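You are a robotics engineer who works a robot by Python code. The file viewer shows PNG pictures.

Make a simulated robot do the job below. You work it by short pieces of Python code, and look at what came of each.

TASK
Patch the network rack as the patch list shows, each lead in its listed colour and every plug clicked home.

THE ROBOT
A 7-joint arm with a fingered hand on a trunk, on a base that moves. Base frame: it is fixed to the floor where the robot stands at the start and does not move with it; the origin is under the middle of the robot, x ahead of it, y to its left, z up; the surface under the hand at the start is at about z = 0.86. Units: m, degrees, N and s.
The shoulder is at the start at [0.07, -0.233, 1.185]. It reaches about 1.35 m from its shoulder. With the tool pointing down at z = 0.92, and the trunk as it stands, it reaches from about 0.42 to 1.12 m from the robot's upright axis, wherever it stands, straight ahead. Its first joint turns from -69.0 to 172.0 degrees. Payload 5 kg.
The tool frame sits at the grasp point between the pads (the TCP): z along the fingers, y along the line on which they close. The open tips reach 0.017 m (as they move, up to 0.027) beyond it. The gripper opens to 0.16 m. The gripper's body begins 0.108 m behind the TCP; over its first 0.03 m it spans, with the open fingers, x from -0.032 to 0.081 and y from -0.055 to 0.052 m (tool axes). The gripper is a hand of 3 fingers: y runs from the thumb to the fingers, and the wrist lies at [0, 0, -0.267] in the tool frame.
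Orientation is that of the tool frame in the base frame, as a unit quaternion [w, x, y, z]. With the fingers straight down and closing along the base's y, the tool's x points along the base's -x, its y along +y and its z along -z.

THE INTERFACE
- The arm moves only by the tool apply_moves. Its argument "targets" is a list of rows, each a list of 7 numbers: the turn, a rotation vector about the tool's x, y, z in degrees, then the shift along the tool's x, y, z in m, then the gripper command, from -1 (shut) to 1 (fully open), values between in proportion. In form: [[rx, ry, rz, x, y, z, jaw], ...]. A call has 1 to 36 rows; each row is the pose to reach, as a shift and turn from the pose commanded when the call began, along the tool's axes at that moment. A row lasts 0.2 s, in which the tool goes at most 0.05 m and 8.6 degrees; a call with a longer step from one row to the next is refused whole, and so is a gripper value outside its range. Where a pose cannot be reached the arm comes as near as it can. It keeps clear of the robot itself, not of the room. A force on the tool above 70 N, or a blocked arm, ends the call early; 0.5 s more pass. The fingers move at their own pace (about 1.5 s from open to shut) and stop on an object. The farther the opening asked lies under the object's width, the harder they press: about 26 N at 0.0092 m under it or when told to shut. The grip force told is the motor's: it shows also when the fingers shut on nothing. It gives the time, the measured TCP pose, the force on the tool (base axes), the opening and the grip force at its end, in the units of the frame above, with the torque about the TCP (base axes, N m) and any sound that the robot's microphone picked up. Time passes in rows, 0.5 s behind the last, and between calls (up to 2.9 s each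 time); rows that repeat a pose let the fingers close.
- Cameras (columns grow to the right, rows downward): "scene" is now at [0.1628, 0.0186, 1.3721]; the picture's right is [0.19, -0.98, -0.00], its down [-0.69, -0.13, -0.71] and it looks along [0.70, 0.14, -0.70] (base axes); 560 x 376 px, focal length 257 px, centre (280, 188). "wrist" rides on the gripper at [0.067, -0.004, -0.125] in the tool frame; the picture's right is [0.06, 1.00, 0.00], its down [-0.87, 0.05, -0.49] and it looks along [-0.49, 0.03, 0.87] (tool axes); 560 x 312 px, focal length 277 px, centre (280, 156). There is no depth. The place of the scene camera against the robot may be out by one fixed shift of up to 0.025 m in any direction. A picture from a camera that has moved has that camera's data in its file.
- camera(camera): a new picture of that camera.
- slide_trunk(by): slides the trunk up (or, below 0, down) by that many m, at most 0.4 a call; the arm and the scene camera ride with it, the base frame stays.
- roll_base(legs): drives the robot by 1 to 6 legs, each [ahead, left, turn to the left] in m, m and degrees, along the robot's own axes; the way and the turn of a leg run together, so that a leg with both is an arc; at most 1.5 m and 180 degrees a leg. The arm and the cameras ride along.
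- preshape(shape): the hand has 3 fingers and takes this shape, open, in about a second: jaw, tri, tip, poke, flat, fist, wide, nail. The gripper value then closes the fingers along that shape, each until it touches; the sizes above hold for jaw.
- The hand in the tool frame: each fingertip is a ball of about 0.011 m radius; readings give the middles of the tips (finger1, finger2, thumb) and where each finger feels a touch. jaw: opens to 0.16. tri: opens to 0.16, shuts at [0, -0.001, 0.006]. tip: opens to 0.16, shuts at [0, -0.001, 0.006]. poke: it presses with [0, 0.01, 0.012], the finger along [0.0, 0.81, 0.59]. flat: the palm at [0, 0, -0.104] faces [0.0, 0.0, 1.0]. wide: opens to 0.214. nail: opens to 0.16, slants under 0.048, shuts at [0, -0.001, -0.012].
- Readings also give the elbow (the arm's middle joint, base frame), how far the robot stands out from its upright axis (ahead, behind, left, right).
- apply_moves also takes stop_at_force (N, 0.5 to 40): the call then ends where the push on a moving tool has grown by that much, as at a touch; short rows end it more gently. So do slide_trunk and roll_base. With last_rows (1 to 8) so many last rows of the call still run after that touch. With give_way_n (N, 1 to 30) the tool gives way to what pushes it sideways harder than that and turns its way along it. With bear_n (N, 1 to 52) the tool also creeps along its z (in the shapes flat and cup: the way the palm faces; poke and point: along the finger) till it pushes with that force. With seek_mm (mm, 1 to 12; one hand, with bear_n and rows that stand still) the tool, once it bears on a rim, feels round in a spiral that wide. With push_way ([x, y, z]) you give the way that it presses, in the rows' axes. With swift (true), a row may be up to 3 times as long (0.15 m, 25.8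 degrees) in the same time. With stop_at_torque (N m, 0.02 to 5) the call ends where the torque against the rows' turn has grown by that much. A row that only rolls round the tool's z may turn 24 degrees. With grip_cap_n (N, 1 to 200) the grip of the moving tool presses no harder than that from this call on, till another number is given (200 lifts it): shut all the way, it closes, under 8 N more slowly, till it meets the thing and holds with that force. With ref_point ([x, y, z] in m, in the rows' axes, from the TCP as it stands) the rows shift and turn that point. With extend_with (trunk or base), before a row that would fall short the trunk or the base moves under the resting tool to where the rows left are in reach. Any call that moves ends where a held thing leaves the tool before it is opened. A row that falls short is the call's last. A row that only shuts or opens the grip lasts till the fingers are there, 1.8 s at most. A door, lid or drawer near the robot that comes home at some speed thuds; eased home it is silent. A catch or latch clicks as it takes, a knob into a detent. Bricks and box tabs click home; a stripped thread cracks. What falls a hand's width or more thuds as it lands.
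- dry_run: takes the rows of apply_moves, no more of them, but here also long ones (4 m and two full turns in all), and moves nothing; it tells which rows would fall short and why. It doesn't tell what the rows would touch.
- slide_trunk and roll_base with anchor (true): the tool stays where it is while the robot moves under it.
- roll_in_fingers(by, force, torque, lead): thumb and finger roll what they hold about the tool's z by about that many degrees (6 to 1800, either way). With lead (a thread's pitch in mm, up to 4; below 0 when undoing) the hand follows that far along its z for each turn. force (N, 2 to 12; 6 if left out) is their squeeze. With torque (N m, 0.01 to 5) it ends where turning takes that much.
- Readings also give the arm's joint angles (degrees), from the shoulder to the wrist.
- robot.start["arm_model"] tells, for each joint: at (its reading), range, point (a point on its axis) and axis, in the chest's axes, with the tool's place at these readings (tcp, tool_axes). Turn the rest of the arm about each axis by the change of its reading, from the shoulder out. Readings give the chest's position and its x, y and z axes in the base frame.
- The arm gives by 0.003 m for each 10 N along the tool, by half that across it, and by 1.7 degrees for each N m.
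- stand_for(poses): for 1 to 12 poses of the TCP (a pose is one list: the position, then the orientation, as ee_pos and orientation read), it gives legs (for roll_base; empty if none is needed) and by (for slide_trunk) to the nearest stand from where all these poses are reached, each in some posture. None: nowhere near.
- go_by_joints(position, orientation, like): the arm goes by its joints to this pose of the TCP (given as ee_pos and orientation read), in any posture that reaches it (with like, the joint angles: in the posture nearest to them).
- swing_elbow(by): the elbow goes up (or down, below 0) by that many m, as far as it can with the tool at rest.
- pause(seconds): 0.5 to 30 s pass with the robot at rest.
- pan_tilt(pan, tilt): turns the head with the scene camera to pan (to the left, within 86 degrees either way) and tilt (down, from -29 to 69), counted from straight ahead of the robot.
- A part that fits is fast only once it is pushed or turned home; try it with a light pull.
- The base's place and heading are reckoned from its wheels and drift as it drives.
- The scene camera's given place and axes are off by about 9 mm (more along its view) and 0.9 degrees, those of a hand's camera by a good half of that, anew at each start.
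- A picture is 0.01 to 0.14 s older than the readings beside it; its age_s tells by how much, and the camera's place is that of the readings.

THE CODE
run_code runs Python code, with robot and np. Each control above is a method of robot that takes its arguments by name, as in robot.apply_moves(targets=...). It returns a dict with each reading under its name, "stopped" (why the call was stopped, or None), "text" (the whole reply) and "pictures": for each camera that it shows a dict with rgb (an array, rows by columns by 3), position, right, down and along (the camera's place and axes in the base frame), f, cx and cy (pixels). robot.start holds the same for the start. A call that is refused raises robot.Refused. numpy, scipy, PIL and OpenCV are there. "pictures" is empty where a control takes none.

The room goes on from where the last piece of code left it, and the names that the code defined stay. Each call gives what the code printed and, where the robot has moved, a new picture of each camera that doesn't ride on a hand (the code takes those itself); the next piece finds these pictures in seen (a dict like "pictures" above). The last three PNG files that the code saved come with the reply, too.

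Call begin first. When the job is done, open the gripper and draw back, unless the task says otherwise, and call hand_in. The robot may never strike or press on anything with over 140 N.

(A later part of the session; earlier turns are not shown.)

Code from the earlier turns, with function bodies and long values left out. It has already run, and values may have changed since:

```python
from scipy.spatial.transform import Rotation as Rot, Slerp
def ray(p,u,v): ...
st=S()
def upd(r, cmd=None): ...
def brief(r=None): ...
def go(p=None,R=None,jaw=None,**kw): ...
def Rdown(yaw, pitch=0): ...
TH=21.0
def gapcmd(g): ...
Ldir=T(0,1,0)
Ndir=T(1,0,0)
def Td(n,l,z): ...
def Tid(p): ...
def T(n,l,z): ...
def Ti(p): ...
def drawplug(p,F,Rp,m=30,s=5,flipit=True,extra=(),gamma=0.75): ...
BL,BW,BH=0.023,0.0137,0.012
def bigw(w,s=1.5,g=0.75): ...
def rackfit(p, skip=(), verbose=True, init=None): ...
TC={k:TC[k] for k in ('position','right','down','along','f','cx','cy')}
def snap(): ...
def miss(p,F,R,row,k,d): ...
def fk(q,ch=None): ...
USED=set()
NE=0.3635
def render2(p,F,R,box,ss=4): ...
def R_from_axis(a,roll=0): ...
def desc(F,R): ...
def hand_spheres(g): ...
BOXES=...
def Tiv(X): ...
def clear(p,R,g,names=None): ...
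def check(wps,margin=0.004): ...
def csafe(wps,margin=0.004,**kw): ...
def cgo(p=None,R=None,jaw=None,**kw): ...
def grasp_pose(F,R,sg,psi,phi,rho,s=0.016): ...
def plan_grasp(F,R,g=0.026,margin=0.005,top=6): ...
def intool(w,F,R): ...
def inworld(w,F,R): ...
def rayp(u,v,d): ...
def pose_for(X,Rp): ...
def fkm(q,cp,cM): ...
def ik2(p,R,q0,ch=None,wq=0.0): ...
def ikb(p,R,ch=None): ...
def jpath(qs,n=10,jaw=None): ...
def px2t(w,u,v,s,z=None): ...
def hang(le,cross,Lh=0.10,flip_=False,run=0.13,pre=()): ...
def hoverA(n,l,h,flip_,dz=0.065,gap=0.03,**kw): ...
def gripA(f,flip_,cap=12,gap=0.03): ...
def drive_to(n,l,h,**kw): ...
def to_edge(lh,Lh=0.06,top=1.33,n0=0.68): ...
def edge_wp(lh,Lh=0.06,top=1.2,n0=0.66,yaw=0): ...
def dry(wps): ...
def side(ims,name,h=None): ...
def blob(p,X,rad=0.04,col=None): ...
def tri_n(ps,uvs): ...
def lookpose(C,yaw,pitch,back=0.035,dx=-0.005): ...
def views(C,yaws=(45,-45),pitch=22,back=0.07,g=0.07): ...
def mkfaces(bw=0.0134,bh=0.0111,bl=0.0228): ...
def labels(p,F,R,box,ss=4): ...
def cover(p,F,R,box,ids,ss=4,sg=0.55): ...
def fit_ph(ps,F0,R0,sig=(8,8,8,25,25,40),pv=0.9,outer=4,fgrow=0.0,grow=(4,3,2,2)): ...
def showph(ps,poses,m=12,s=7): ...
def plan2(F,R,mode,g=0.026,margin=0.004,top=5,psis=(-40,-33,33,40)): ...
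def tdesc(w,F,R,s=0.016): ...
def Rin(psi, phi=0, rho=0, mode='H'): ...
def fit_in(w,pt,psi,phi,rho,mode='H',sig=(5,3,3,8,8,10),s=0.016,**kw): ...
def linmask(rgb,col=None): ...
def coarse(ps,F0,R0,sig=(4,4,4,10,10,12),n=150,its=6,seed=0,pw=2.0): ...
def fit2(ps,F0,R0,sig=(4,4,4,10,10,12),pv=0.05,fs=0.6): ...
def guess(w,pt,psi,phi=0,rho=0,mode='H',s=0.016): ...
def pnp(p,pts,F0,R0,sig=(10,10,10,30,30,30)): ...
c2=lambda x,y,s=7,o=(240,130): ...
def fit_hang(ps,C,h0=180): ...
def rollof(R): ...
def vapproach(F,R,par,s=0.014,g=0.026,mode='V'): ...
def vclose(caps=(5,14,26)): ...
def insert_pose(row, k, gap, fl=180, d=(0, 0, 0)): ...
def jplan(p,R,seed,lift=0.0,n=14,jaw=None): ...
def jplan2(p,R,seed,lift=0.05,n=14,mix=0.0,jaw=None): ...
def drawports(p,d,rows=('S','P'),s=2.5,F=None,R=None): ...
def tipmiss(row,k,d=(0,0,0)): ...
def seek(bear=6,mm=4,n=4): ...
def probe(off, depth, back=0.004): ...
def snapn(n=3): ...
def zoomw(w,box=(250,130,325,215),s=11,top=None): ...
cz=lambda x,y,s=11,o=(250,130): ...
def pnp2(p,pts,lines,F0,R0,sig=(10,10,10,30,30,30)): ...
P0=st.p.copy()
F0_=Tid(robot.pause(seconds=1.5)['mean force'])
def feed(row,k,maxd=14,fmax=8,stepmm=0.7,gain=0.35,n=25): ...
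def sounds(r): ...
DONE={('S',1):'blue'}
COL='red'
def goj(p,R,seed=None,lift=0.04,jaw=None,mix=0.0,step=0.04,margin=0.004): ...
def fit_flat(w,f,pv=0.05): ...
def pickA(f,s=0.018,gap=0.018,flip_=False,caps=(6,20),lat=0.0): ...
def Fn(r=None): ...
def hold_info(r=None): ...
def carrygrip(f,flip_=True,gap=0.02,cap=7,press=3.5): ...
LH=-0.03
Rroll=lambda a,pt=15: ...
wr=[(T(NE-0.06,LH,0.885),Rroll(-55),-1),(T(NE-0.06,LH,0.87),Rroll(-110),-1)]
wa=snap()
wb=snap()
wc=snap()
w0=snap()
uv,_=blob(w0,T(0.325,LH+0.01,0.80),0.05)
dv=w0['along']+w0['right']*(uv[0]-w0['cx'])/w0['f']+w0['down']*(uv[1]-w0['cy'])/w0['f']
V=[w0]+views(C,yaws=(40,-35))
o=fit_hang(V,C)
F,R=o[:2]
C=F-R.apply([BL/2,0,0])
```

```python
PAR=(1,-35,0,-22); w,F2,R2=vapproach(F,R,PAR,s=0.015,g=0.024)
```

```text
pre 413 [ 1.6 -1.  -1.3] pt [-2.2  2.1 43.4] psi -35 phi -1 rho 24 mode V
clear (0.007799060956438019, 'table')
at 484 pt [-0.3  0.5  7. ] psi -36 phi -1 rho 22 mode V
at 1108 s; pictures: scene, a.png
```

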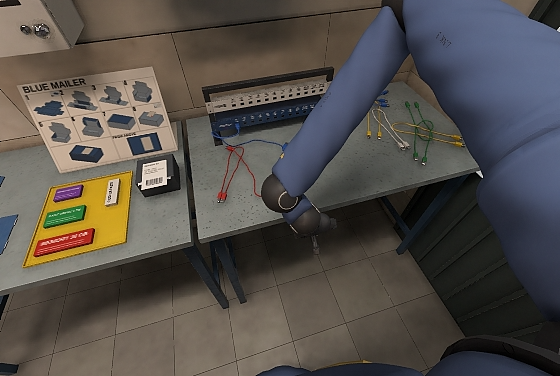

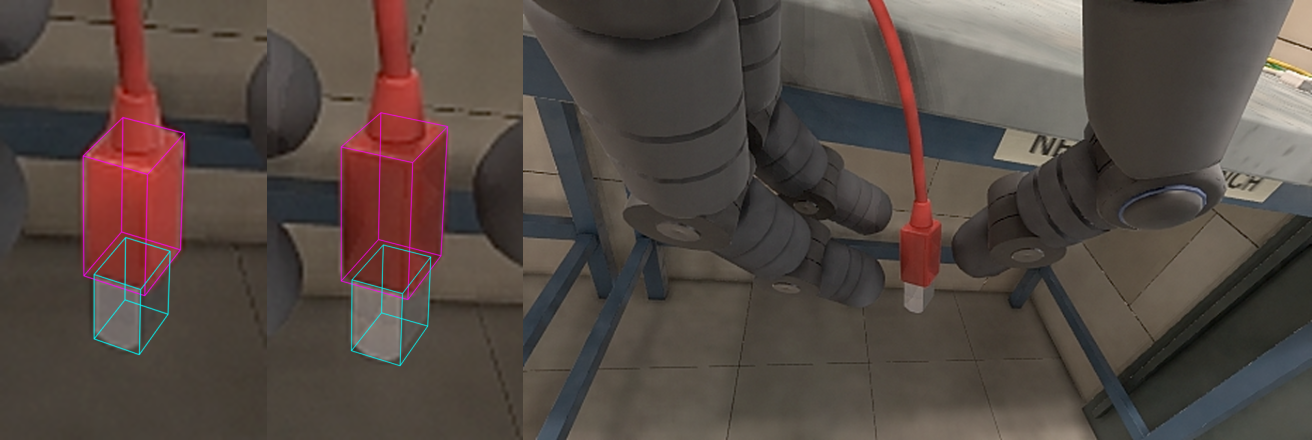

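```python
pg,_=grasp_pose(F2,R2,*PAR,s=0.015); go(st.p+(pg-w['tcp'])+st.R.apply([0.002,0,0]),hold=2)
W_=[]
for c,g in((5,0.003),(14,0.003),(26,0.001)):
    r=go(jaw=gapcmd(g),hold=8 if c<8 else 5,grip_cap_n=c); hold_info(); W_.append(snap())
side([zoomw(x,(230,130,330,240),5,200) for x in W_],'b.png')
```

```text
gap 0.0045 F 4.8 [ 14.3  13.1 -14.8] [[10.0, 7.0, 9.0], [-9.0, 8.0, 3.0], [0.0, -5.0, 6.0]]
gap 0.003 F 13.5 [ 14.3   6.3 -10.1] [[10.0, 8.0, 6.0], [-6.0, 9.0, -0.0], [2.0, -3.0, 5.0]]
gap 0.0026 F 26.1 [14.3  5.2 -8.5] [[11.0, 8.0, 7.0], [-7.0, 6.0, -1.0], [2.0, -2.0, 4.0]]
at 1114 s; pictures: scene, b.png
```

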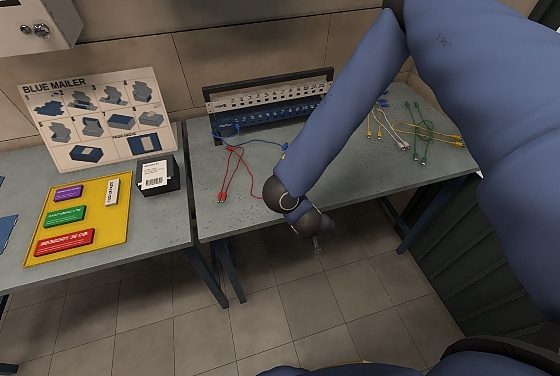

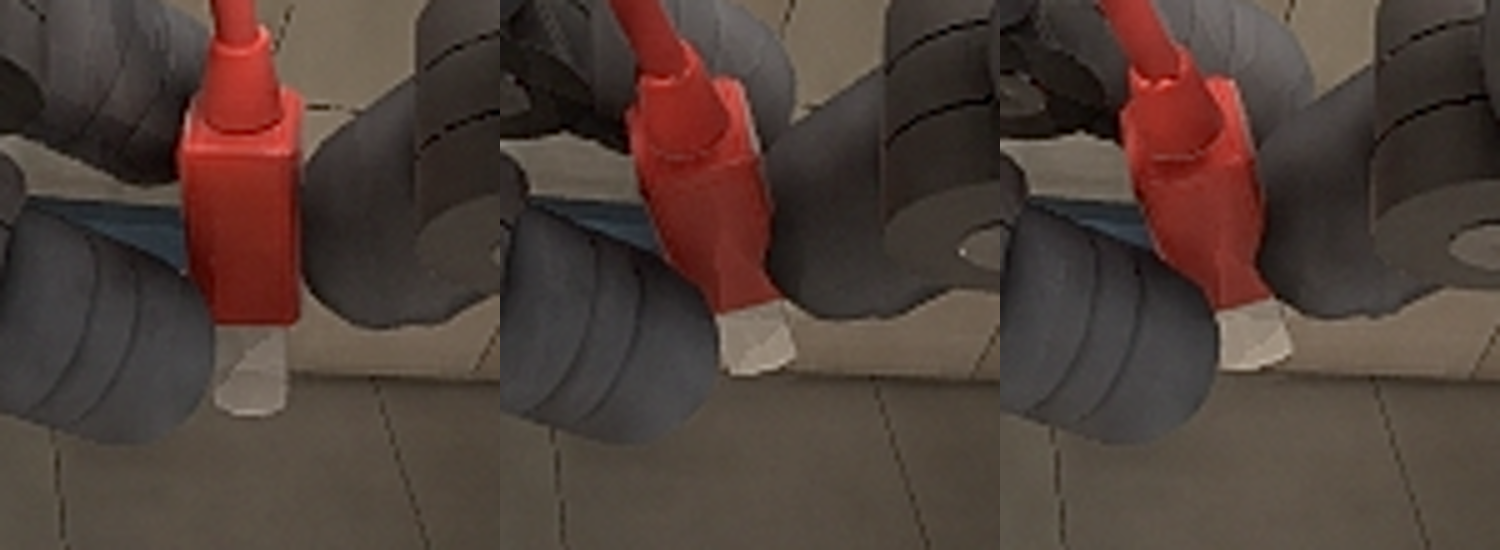

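```python
go(st.p+[0,0,0.05]-Ndir*0.01,step=0.015); go(st.p+[0,0,0.09]+Ndir*0.02,step=0.02,hold=3); hold_info(); w=snapn()
def fit_inhand(w,inits,s=0.015,sig=(3,2,2,8,8,12)):
    out=[]
    for pt,psi,phi,rho in inits:
        o=fit2([w],*guess(w,pt,psi,phi,rho,'V',s=s),sig=sig); o=fit_ph([w],o[0],o[1],sig=(3,2,2,6,6,8),pv=0.05,outer=2,grow=(2,2)); out.append(o); print(round(o[2]),tdesc(w,*o[:2],s))
    return out
Os=fit_inhand(w,[((3,4,5),-20,-12,-25),((3,4,5),-10,-12,-10),((3,4,5),-28,-12,-35)])
side([zoomw(w,(240,130,330,230),6,230)]+[drawplug(w,*o[:2],10,8) for o in Os],'a.png',560)
```

```text
gap 0.0014 F 25.8 [14.3  4.4 -8.5] [[10.0, 9.0, 7.0], [-8.0, 4.0, 0.0], [1.0, -1.0, 4.0]]
627 pt [-0.8  9.1 -3.2] psi -22 phi -13 rho -25 mode V
533 pt [ 0.2  7.8 -2.5] psi -9 phi -14 rho -11 mode V
643 pt [-1.7  9.1 -1.7] psi -25 phi -15 rho -27 mode V
at 1117 s; pictures: scene, a.png
```

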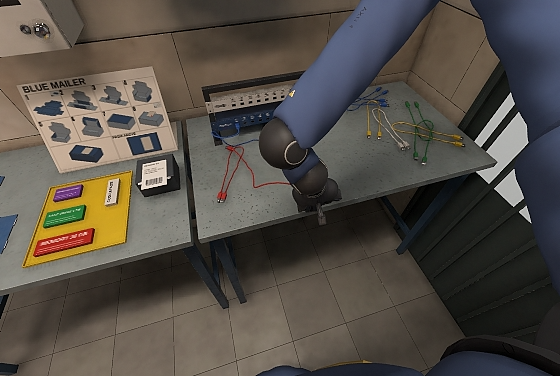

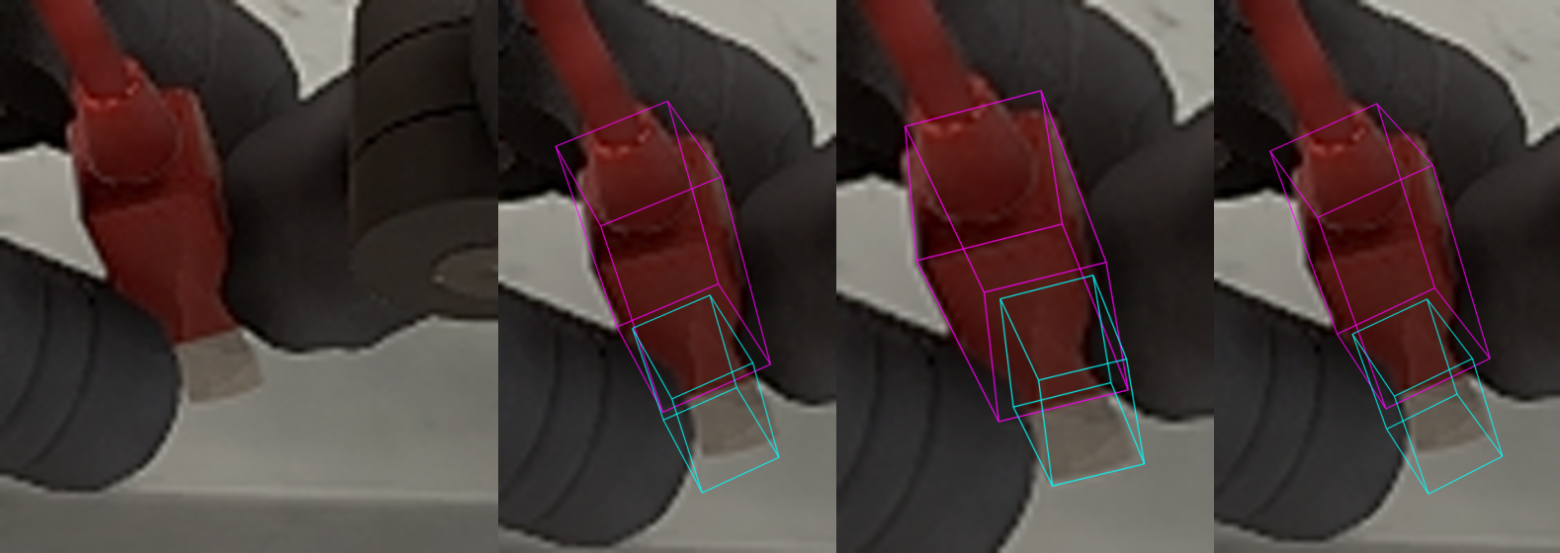

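```python
go(st.p-[0,0,0.09]-Ndir*0.02,step=0.02); go(st.p-[0,0,0.047]+Ndir*0.006,step=0.012,hold=2); print(clear(st.pm,st.Rm,0.034,['table']))
go(jaw=gapcmd(0.034),hold=5); w=snap(); go(st.p-st.R.apply([0,0,0.05]),step=0.012,hold=3); w0=snap()
def rayn(w0,uv,n=0.328):
    dv=w0['along']+w0['right']*(uv[0]-w0['cx'])/w0['f']+w0['down']*(uv[1]-w0['cy'])/w0['f']; return w0['position']+dv*(n-Ti(w0['position'])[0])/Tid(dv)[0]
C=rayn(w0,blob(w0,C,0.04)[0]); print(Ti(C))
V=[w0]+views(C,yaws=(45,-25)); o=fit_hang(V,C); F,R=o[:2]; C=F-R.apply([BL/2,0,0])
side(showph(V,o[4])+[bigw(V[0])],'a.png',420)
```

```text
(0.011348300857301753, 'table')
[0.328  0.0144 0.7966]
tri err [25.5, 8.7, 29.2] costs [(1329, 17), (1382, -58), (1420, 62), (1422, -30)]
centre [0.306  0.0232 0.8145] head -48 pitch -65 roll -118 h-axis [ 0.37  0.91 -0.2 ]
at 1133 s; pictures: scene, a.png
```

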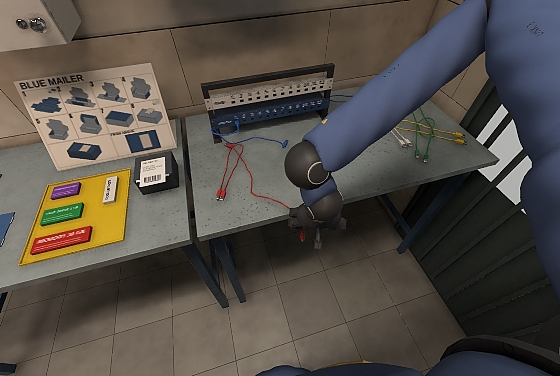

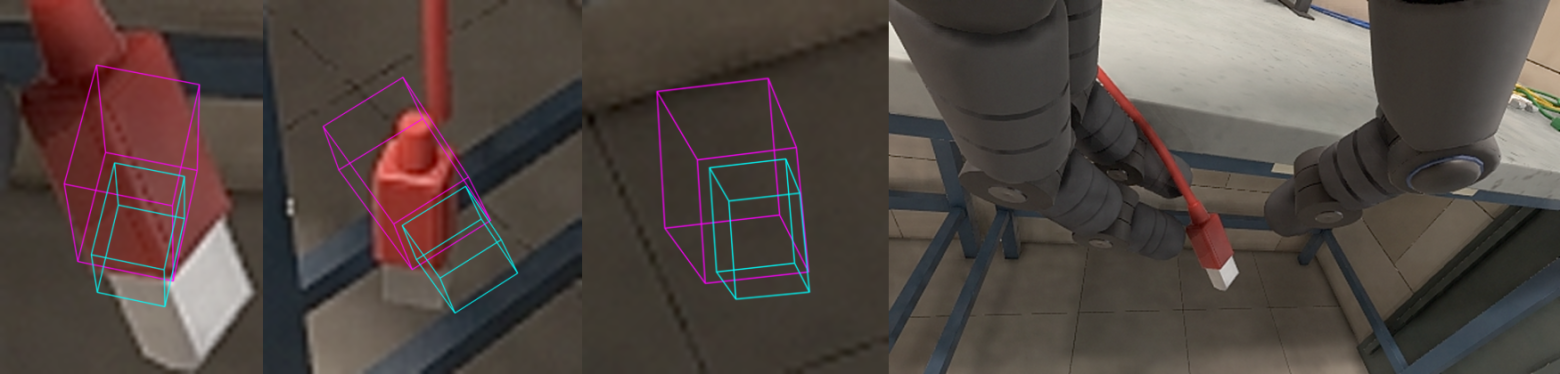

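```python
w0=snap(); C=rayn(w0,blob(w0,C,0.06)[0]); print(Ti(C)); side([bigw(w0),bigw(V[1])],'b.png')
V=[w0]+views(C,yaws=(5,45)); o=fit_hang(V,C); F,R=o[:2]; C=F-R.apply([BL/2,0,0])
side(showph(V,o[4])+[bigw(V[1])],'a.png',420)
```

```text
[0.328  0.054  0.7595]
tri err [0.8, 1.0, 0.4] costs [(855, 54), (855, 54), (1101, -33), (1257, -49)]
centre [0.3255 0.0553 0.7607] head -142 pitch -82 roll -178 h-axis [ 0.8   0.59 -0.14]
at 1136 s; pictures: scene, b.png, a.png
```

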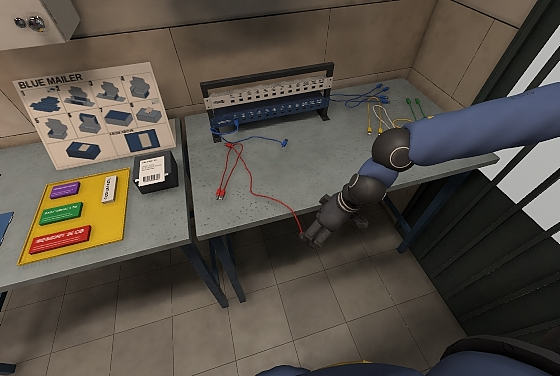

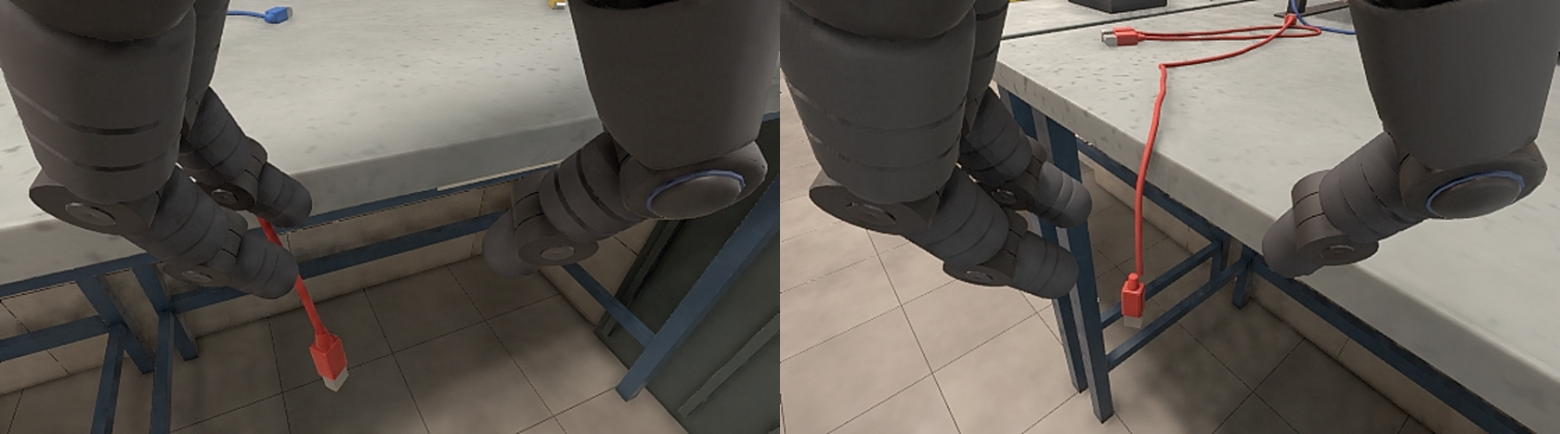

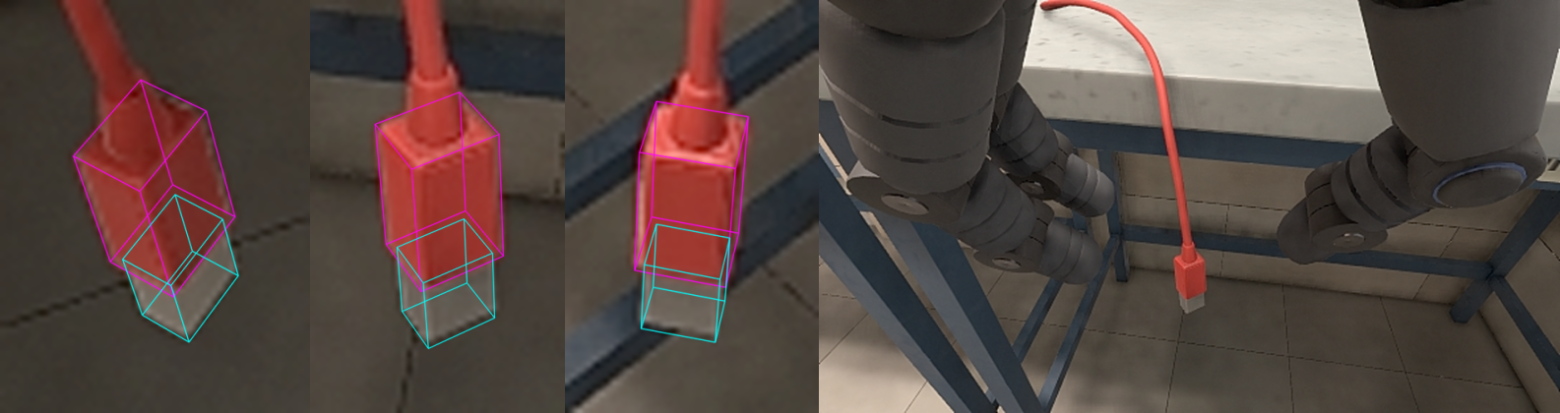

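```python
BOXES['apron']=([0.38,-0.76,0.76],[0.45,1.6,0.83])
def plan3(F,R,s=0.015,g=0.022,margin=0.005,top=6):
    out=[]
    for sg in(1,-1):
        if Tid(grasp_pose(F,R,sg,-35,0,0)[1].apply([1,0,0]))[0]>0.45: continue
        for psi in(-30,-35,-40,-45):
            for phi in range(-20,21,5):
                for rho in range(-35,36,5):
                    p,Rt=grasp_pose(F,R,sg,psi,phi,rho,s); c=clear(p,Rt,g,['table'])[0]
                    if c>margin: out.append((round(abs(phi)*1.3+abs(rho)+abs(psi+36)*0.8-min(c,0.011)*900,1),(sg,psi,phi,rho),round(c,4),Tid(Rt.apply([0,0,1])).round(2).tolist(),Tid(Rt.apply([1,0,0])).round(2).tolist()))
    out.sort(); [print(o) for o in out[:top]]; return out
out=plan3(F,R)
```

```text
(4.6, (1, -45, 0, -5), 0.0084, [0.39, -0.59, -0.71], [-0.54, 0.47, -0.69])
(6.4, (1, -40, 0, -10), 0.0075, [0.38, -0.51, -0.77], [-0.62, 0.47, -0.62])
(7.3, (1, -45, 0, -10), 0.012, [0.44, -0.55, -0.71], [-0.59, 0.43, -0.69])
(7.7, (1, -45, -5, 0), 0.0067, [0.41, -0.57, -0.71], [-0.5, 0.51, -0.7])
(8.3, (1, -40, 0, -15), 0.0113, [0.42, -0.47, -0.78], [-0.67, 0.42, -0.61])
(9.5, (1, -45, -5, -5), 0.0102, [0.45, -0.53, -0.72], [-0.54, 0.47, -0.69])
at 1136 s; pictures: none, as the robot has not moved
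```

```python
PAR=(1,-38,0,-14)
go(st.p+[0,0,0.02]-Ndir*0.01)
w,F2,R2=vapproach(F,R,PAR,s=0.015,g=0.022); brief()
```

```text
pre 376 [ 0.1 -1.5  0.1] pt [-1.8 -1.7 39.7] psi -39 phi -2 rho 15 mode V
clear (0.00846183104892269, 'table')
at 565 pt [-1.1  4.8  8.2] psi -38 phi -2 rho 15 mode V
t 1143.9 p [0.2529, 0.133, 0.7697] F [-1.0, 0.3, 0.1] M [-0.02, 0.0, -0.01] gap 0.0227 gf 0.0 J [93.1, 1.4, -147.8, 125.3, -79.0, -33.2, 168.4] stop None ['mean force: [-0.16, 0.42, 0.29]', "joints allow a turn about the tool's z of: [0.0, -340.0]", 'stops so far: 1']
at 1144 s; pictures: scene, a.png
```

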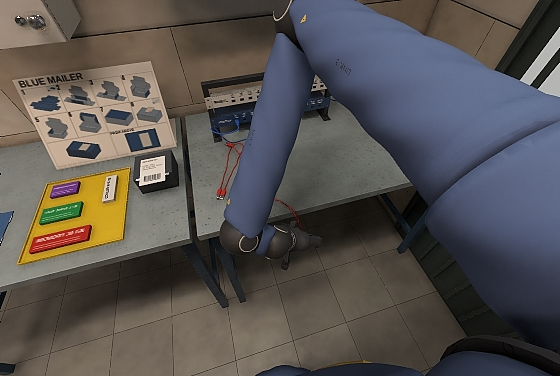

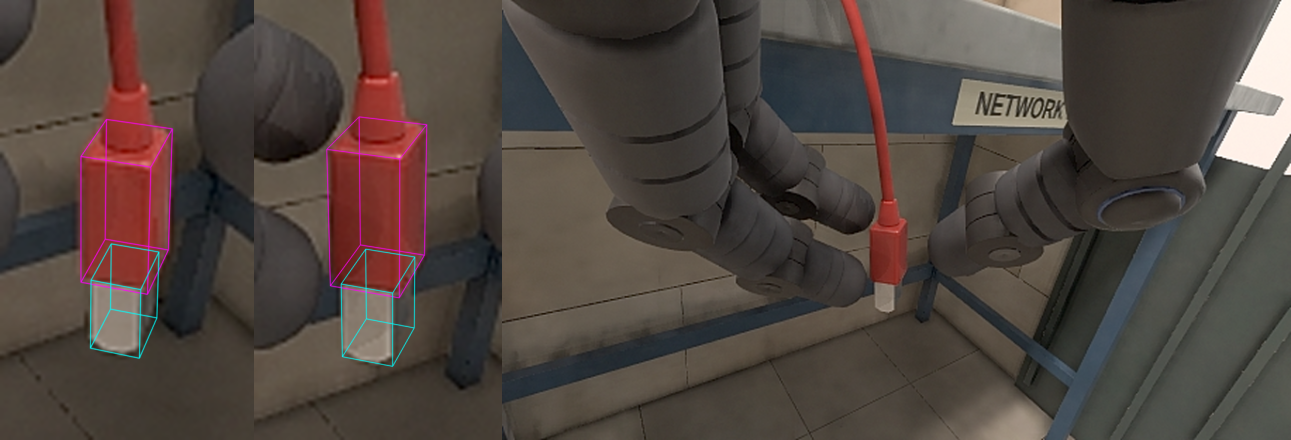

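```python
pg,_=grasp_pose(F2,R2,*PAR,s=0.015); go(st.p+(pg-w['tcp']),hold=3); wp_=snap(); o=fit2([wp_],F2,R2,sig=(2,2,2,5,5,6)); print(tdesc(wp_,*o[:2],0.015))
W_=[wp_]
for c in(5,7):
    r=go(jaw=gapcmd(0.001),hold=8 if c<6 else 4,grip_cap_n=c); hold_info(); W_.append(snap())
Os=fit_inhand(W_[-1],[((0,2.5,5.5),-33,0,0)])
side([zoomw(x,(230,130,330,240),5,200) for x in W_]+[drawplug(W_[-1],*Os[0][:2],10,8)],'b.png')
```

```text
pt [-0.4  3.1  7.6] psi -40 phi -2 rho 16 mode V
gap 0.0078 F 4.6 [ 13.6  14.2 -15.8] [[10.0, 6.0, 10.0], [-11.0, 6.0, 2.0], [-2.0, -6.0, 6.0]]
gap 0.0074 F 6.9 [  9.5  13.1 -14.2] [[8.0, 9.0, 14.0], [-12.0, 5.0, 4.0], [-3.0, -5.0, 5.0]]
437 pt [-2.1  2.5  6.1] psi -25 phi 1 rho 20 mode V
at 1149 s; pictures: scene, b.png
```

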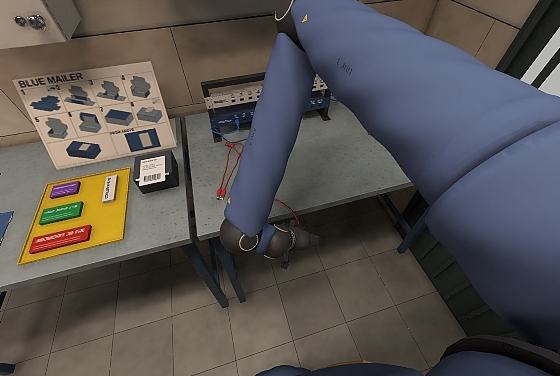

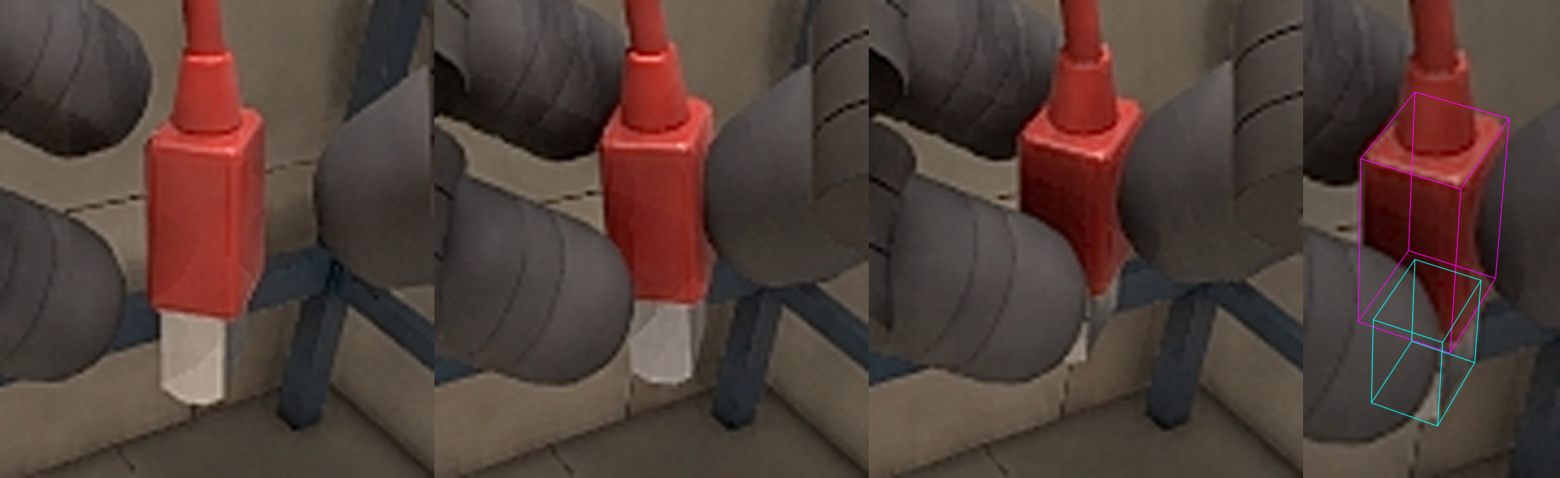

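```python
go(st.p+[0,0,0.06]-Ndir*0.012,step=0.015); go(st.p+[0,0,0.10]+Ndir*0.01-Ldir*0.03,st.R*Rot.from_rotvec((st.R.inv()*Rdown(TH,20)).as_rotvec()*0.5),step=0.02,hold=3); hold_info(); w=snapn()
upd(robot.pause(seconds=5),(st.p,st.R)); hold_info(); w2=snapn()
Os=fit_inhand(w2,[((-2,2.5,6),-25,1,22)]); Fh,Rh=intool(w2,*Os[0][:2])
side([zoomw(x,(230,130,330,240),5,200) for x in(w,w2)]+[drawplug(w2,*Os[0][:2],10,8)],'b.png'); brief()
```

```text
gap 0.0067 F 7.1 [  9.1  13.1 -14.2] [[8.0, 7.0, 12.0], [-12.0, 5.0, 4.0], [-3.0, -5.0, 4.0]]
gap 0.0059 F 6.6 [  7.9  13.1 -14.2] [[8.0, 5.0, 13.0], [-12.0, 5.0, 4.0], [-4.0, -5.0, 5.0]]
980 pt [-5.1  4.2  5.3] psi -35 phi -3 rho 5 mode V
t 1157.4 p [0.2654, 0.1027, 0.9291] F [0.9, -0.3, -0.5] M [-0.04, 0.0, 0.05] gap 0.0059 gf 6.6 J [112.3, 22.0, -142.5, 143.5, -69.5, -36.6, 134.8] stop None ['mean force: [0.06, 0.1, -0.15]', 'touch: [[0.0077, 0.0049, 0.0131], [-0.0123, 0.0048, 0.004], [-0.0036, -0.0047, 0.0048]]', 'stops so far: 1']
at 1157 s; pictures: scene, b.png
```

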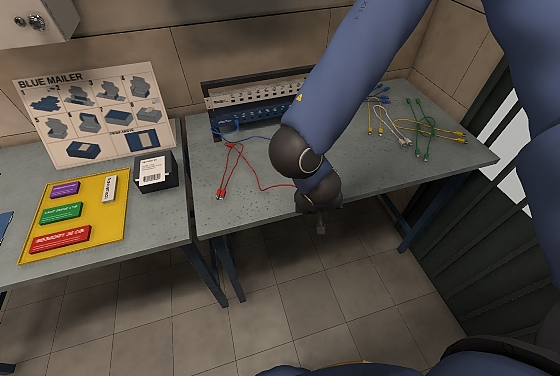

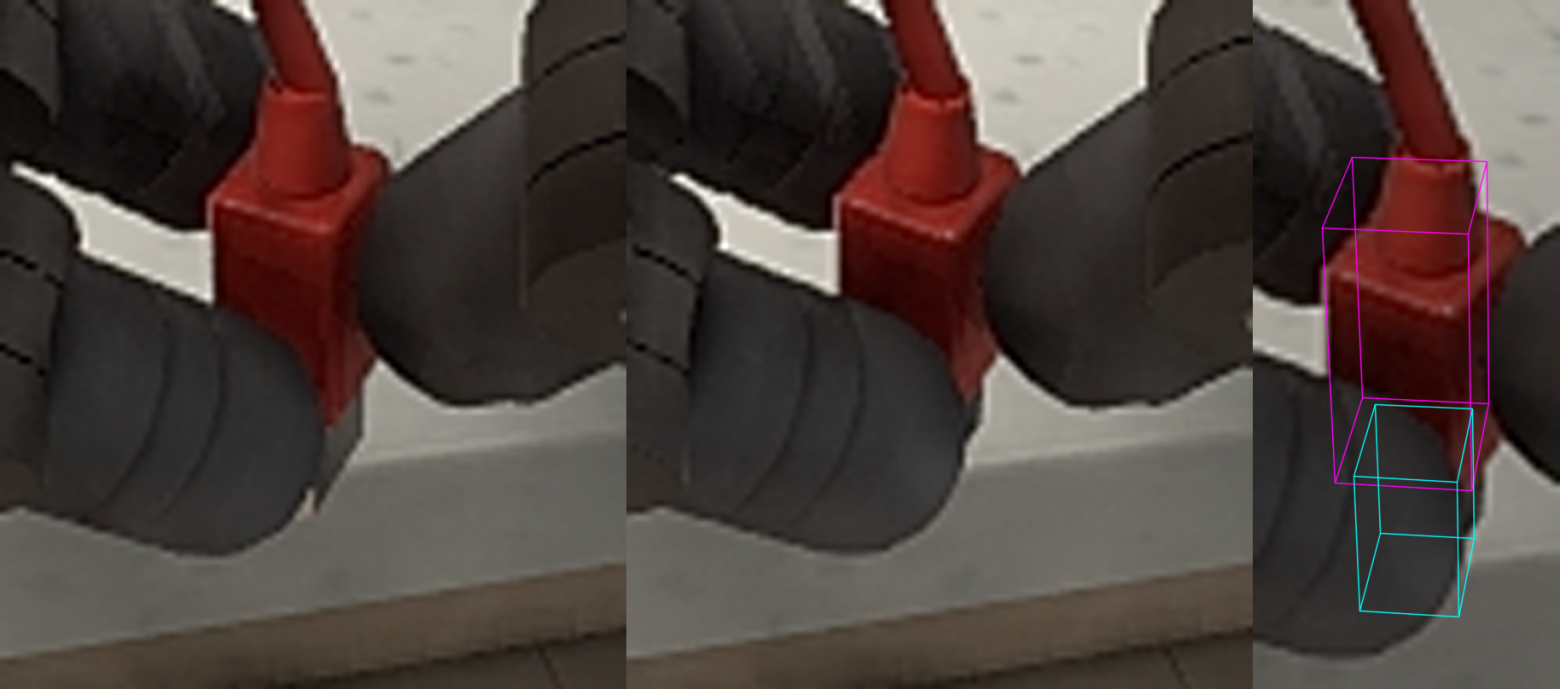

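```python
def fit_b(w,F0=None,R0=None,s=0.015,show=True):
    G=guess(w,(-3,3.5,5.3),-23,3,31,'V',s=s) if F0 is None else inworld(w,F0,R0)
    o=fit_ph([w],*G,sig=(2,2,2,4,4,5),pv=0.05,outer=4,grow=(3,2,2),fgrow=0.0005); print(round(o[2]),tdesc(w,*o[:2],s)); return intool(w,*o[:2])
Fh,Rh=fit_b(w2); a=drawplug(w2,*inworld(w2,Fh,Rh),10,8)
r=go(jaw=-1,hold=6,grip_cap_n=15); hold_info(); w=snapn(); Fh,Rh=fit_b(w); b=drawplug(w,*inworld(w,Fh,Rh),10,8)
p,Rt=insert_pose('S',7,0.03); print(clear(p,Rt,0.003,['table']))
goj(p-Ndir*0.08+[0,0,0.05],Rt,[67,54,-105,110,26,-40,-135],lift=0.06,step=0.03); hold_info(); brief(); print(Ti(st.r['elbow']))
w=snapn(); Fh,Rh=fit_b(w,Fh,Rh); side([a,b,drawplug(w,*inworld(w,Fh,Rh),10,8),bigw(w)],'a.png',500)
```

```text
428 pt [-2.5  3.2  7.6] psi -23 phi 2 rho 23 mode V
gap 0.0031 F 15.0 [  4.6  13.1 -12.8] [[7.0, 1.0, 13.0], [-11.0, 7.0, 5.0], [-3.0, -4.0, 6.0]]
322 pt [-0.8  3.6  5.5] psi -21 phi -2 rho 28 mode V
(0.01955679684290658, 'table')
gap 0.0031 F 15.1 [  6.6  11.4 -12.2] [[8.0, 2.0, 7.0], [-11.0, 6.0, 4.0], [-4.0, -4.0, 6.0]]
t 1168.7 p [0.5749, 0.183, 0.9823] F [-0.5, 0.2, -0.2] M [0.03, -0.01, 0.02] gap 0.0031 gf 15.1 J [79.0, 62.1, -123.2, 114.7, 38.4, -32.2, -134.6] stop None ['mean force: [0.1, -0.15, -0.24]', 'touch: [[0.0076, 0.0021, 0.0066], [-0.0106, 0.0065, 0.0045], [-0.0036, -0.0038, 0.0059]]', "joints allow a turn about the tool's z of: [310.0, -40.0]", 'stops so far: 1']
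[ 0.1438 -0.441   1.2979]
227 pt [-0.3  3.8  5. ] psi -22 phi -1 rho 30 mode V
at 1169 s; pictures: scene, a.png
```

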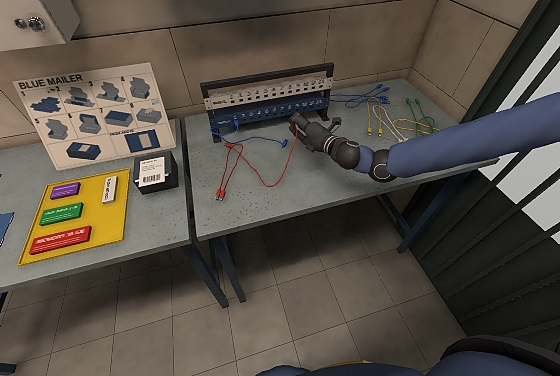

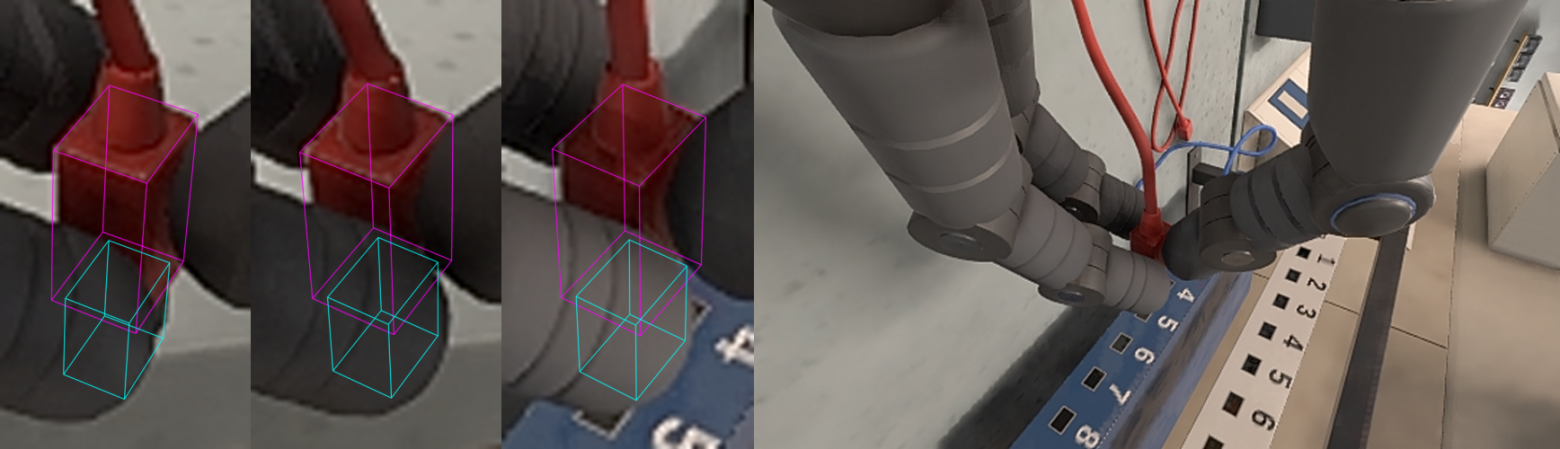

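```python
def touch_mean(n=4):
    A=[]
    for i in range(n):
        r=upd(robot.pause(seconds=0.5),(st.p,st.R)); t=r.get('touch') or [None]*3
        A.append([[np.nan]*3 if x is None else x for x in t])
    return np.nanmean(np.array(A,float),0)
def depth_fix(Fh,Rh,tm,want=0.0070):
    u=Rh.apply([0,1,0]); u=u*np.sign(u[0]); c=Fh-Rh.apply([0.015,0,0]); ray_=c-TC['position']; ray_/=np.linalg.norm(ray_)
    lam=(u@(tm[0]-c)-want)/(u@ray_); print('touch1',(tm[0]*1000).round(1),'depth fix mm %.1f'%(lam*1000)); return Fh+ray_*np.clip(lam,-0.005,0.006)
def lineup(row,k,gaps=(0.02,0.004)):
    global P0,F0_,DR
    p,Rt=insert_pose(row,k,gaps[0]); c=clear(p,Rt,0.003,['table'])[0]
    cgo(p,Rt,step=0.015,hold=3,stop_at_force=5,margin=0.002); d=np.zeros(3)
    for g in gaps[1:]+gaps[-1:]:
        w=snap(); d2,O_=rackfit(w,skip=USED,init=d)
        if d2 is not None and np.abs(d2).max()<0.005: d=d+d2
        e,ang=miss(w,Fh,Rh,row,k,d); print('miss',(e*1000).round(1))
        go(st.p+Td(e[0]-g,e[1],e[2]),step=0.005,hold=3,stop_at_force=4)
    DR=d; P0=st.p.copy(); F0_=Tid(robot.pause(seconds=1.0)['mean force']); return w
def creep_in(row,k,fmax=7,maxd=9,stepmm=0.8,n=24,gain=0.35):
    log=[]
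    for i in range(n):
        f=Fn()-F0_; sd=np.clip(np.where(abs(f[1:])>0.7,f[1:],0)*gain,-1,1)/1000
        r=go(st.p+Td(stepmm/1000*(1 if np.linalg.norm(f[1:])<2.5 else 0.3),*sd),hold=2); f=Fn()-F0_; m=tipmiss(row,k,DR); log.append('%s %s %s'%(m,f.round(1),sounds(r) or ''))
        if f[0]<-fmax or m[0]>maxd or sounds(r): break
    print('\n'.join(log)); return m,f
Fh=depth_fix(Fh,Rh,touch_mean())
w=lineup('S',7); go(st.p+Ndir*0.002,hold=2); creep_in('S',7,fmax=4,maxd=5)
w2=snap(); side([drawports(w,DR,F=inworld(w,Fh,Rh)[0],R=inworld(w,Fh,Rh)[1],s=2),zoomw(w2,(220,130,340,280),4,200)],'a.png',600)
```

```text
touch1 [7.  2.3 7. ] depth fix mm 4.0
rack shift mm [ 0.52 -1.73  0.25] n 4 P4 P5 P6 S8  rms 0.24
miss [22.3 -1.1  1.8]
rack shift mm [ 0.92 -1.26  0.43] n 5 P4 P5 P6 P7 S8  rms 0.27
miss [ 4.1 -1.6 -0.7]
[-0.9  0.   1. ] [0.1 0.1 0. ] 
[ 0.5 -0.9 -0.4] [-0.   0.4 -0.1] 
[ 0.5 -0.9 -0.3] [ 0.2  0.6 -0.1] 
[ 0.9 -0.7 -0.2] [0.1 0.  0.4] 
[ 0.1 -0.1  0.3] [-0.2  0.3 -0. ] 
[ 1.5 -1.2  1. ] [-0.1  0.2 -0.1] 
[ 2.1 -0.6  0.9] [-0.1  0.1 -0.3] 
[ 3.  -1.4  0.1] [-0.1  0.   0.1] 
[ 4.  -1.7 -0.3] [-0.3  0.4 -0.1] 
[ 1.6 -1.5  0.5] [-2.8  0.2  1.5] 
[ 2.  -1.3  0.7] [-5.5  1.1  1.6]
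at 1188 s; pictures: scene, a.png
```

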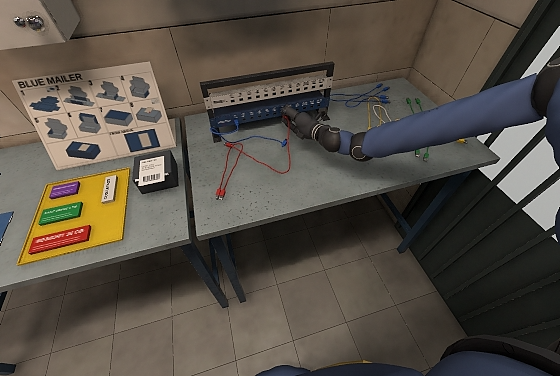

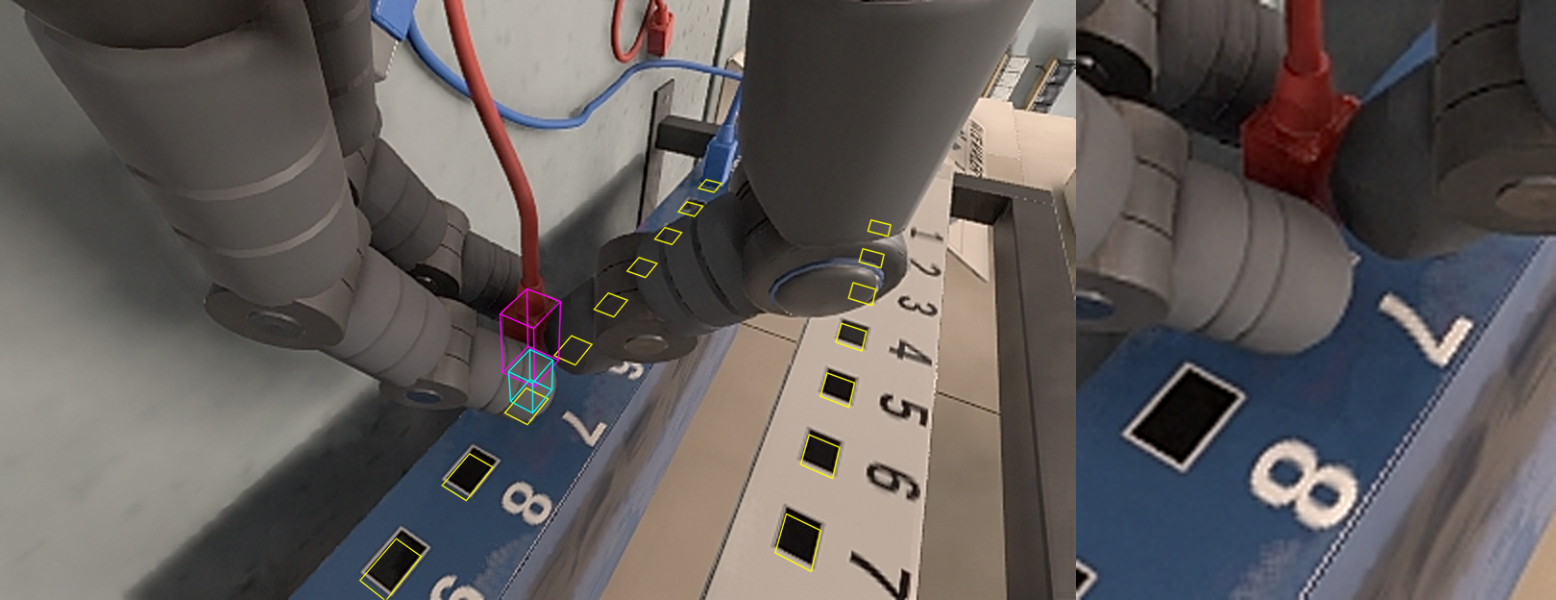

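```python
def lineup(row,k,gaps=(0.02,0.004),first=True):
    global P0,F0_,DR
    d=np.zeros(3) if first else DR
    if first:
        p,Rt=insert_pose(row,k,gaps[0]); cgo(p,Rt,step=0.015,hold=3,stop_at_force=5,margin=0.002)
    for g in gaps[1:]+gaps[-1:]:
        w=snap(); d2,O_=rackfit(w,skip=USED,init=d)
        if d2 is not None and np.abs(d2-d).max()<0.005: d=d2
        e,ang=miss(w,Fh,Rh,row,k,d); print('miss',(e*1000).round(1))
        go(st.p+Td(e[0]-g,e[1],e[2]),step=0.005,hold=3,stop_at_force=4)
    DR=d; P0=st.p.copy(); F0_=Tid(robot.pause(seconds=1.0)['mean force']); return w
go(st.p-Ndir*0.009+Ldir*0.0015,step=0.004,hold=3); w=snapn(2); F1,R1=fit_b(w,Fh,Rh); Rh=R1; Fh=depth_fix(F1,R1,touch_mean(3)); DR=np.array([0.0009,-0.0013,0.0004])
w=lineup('S',7,gaps=(0,0.003),first=False); go(st.p+Ndir*0.002,hold=2); creep_in('S',7,fmax=4,maxd=6)
```

```text
217 pt [-2.7  4.7  9.1] psi -21 phi 3 rho 27 mode V
touch1 [7.2 1.1 6.9] depth fix mm -0.4
rack shift mm [ 1.16 -1.57  0.69] n 4 P5 P6 P7 S8  rms 0.25
miss [2.  0.6 2.6]
rack shift mm [ 1.05 -1.04  1.06] n 4 P5 P6 P7 S8  rms 0.26
miss [ 2.8 -0.3 -0.3]
[-1.3 -3.3 -1.9] [-0.5 -0.3  0.2] 
[-1.3 -3.3 -1.9] [-0.6  0.3  0.2] 
[ 1.9 -0.5  0.3] [-0.8 -0.4 -0.7] 
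[ 2.4 -0.9 -1.5] [-0.9 -0.5  0.1] 
[ 2.7 -0.6 -1.3] [-0.3  0.1  0.2] 
[ 3.  -1.4 -0.4] [-0.8 -0.1 -0.1] 
[ 3.1 -2.  -1.4] [-1.  0.  0.] 
[ 3.1 -1.9 -1.2] [-1.1 -1.2 -0.2] 
[ 4.6 -2.3 -0.8] [-1.6 -1.1  0.5] 
[ 5.7 -2.9 -1.2] [-2.3 -0.9  1.1] 
[ 7.4 -2.1 -2. ] [-3.1 -0.9  0.9]
at 1202 s; pictures: scene
```

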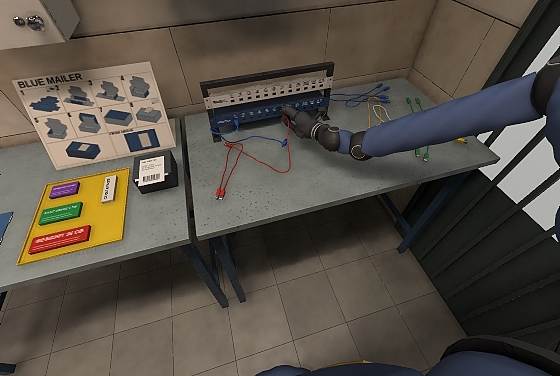

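```python
creep_in('S',7,fmax=8,maxd=12); w2=snap(); hold_info()
def unload(target=-1.0,n=8):
    for i in range(n):
        f=Fn()-F0_
        if f[0]>target-1: break
        go(st.p+Ndir*max((f[0]-target)*0.00045,-0.004),hold=2)
unload(); go(jaw=gapcmd(0.018),hold=5); w3=snapn(2); print(Fn()-F0_)
side([zoomw(x,(220,130,340,280),5,200) for x in(w2,w3)],'a.png')
```

```text
[ 7.6 -2.2 -1.9] [-3.8 -0.2  0.7] 
[ 7.8 -2.6  0.6] [-3.8  0.1  1.1] 
[ 8.7 -2.9 -1.5] [-4.8  0.3  0.3] 
[10.4 -2.3 -1.3] [-4.5 -0.3  0.5] 
[10.9 -2.2 -1.3] [-5.1 -0.4  1.2] 
[10.9 -1.8 -1.3] [-5.6  0.1 -0.2] 
[10.7 -2.4 -0.9] [-6.8  0.5 -0.8] 
[10.9 -2.5 -1.1] [-6.3  0.3 -1.2] 
[11.  -2.5 -1.4] [-7.4  0.  -1.4] 
[11.5 -2.4 -1.1] [-9.2  0.  -0.4] 
gap 0.0042 F 15.1 [  6.8  13.7 -12.3] [[11.0, 3.0, 12.0], [-12.0, 6.0, 4.0], [-4.0, -4.0, 4.0]]
[-0.4137 -0.1319 -0.45  ]
at 1215 s; pictures: scene, a.png
```

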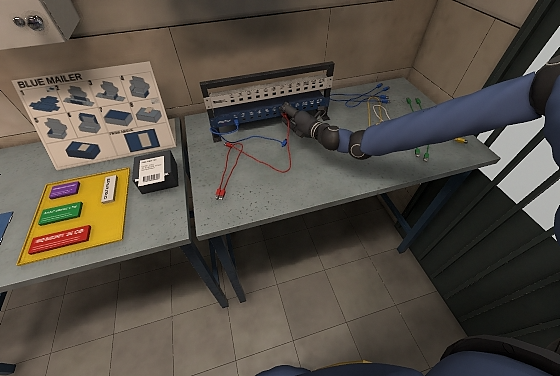

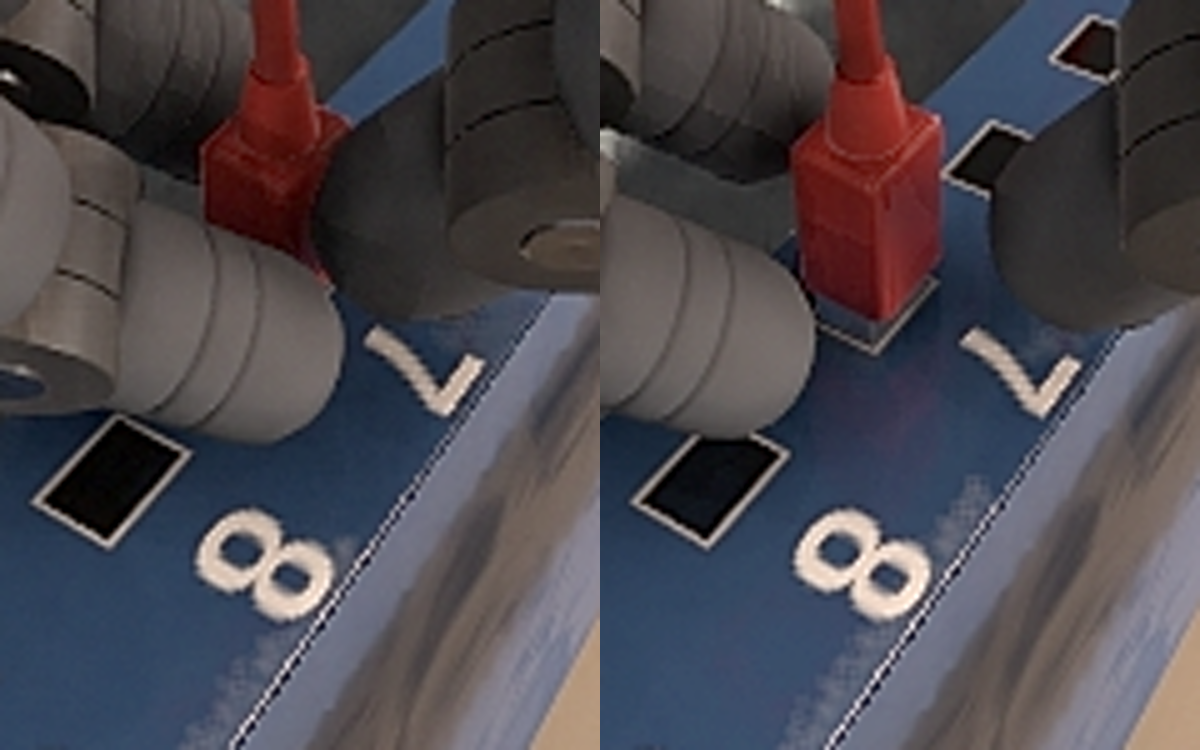

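```python
def push_home(row,k,back=0.008,fmax=22):
    go(st.p-Ndir*back,hold=3); r=go(jaw=-1,hold=5,grip_cap_n=24); hold_info(); p0=st.pm.copy(); snapd=False; log=[]
    for i in range(24):
        f=Fn()-F0_; sd=np.clip(np.where(abs(f[1:])>1.0,f[1:],0)*0.25,-1,1)/1000
        r=go(st.p+Td(0.002 if f[0]>-8 else 0.0012,*sd),hold=2); f=Fn()-F0_; log.append('%.1f/%.0f%s'%(Tid(st.pm-p0)[0]*1000,-f[0],sounds(r) or ''))
        if any('snap' in s_ for s_ in sounds(r)): snapd=True; break
        if f[0]<-fmax: break
    if snapd:
        r=go(st.p+Ndir*0.0012,hold=2); log.append('%.1f/%.0f'%(Tid(st.pm-p0)[0]*1000,-(Fn()-F0_)[0]))
    print(' '.join(log)); unload(); go(jaw=gapcmd(0.02),hold=5); go(st.p-Ndir*0.005,hold=2); w=snapn(2)
    if snapd: USED.add((row,k)); DONE[(row,k)]=COL
    print('snapped',snapd); return w
w=push_home('S',7); side([zoomw(w,(220,130,340,280),5,200),bigw(w)],'a.png',560)
```

```text
gap 0.0019 F 20.8 [ 2.8 15.7 -8.5] [None, [-11.0, 10.0, 7.0], [-2.0, -2.0, 5.0]]
0.2/2 0.9/6 1.2/10 1.3/13 3.9/15 5.7/14 5.5/11['heard: snap'] 7.6/11
snapped True
at 1229 s; pictures: scene, a.png
```

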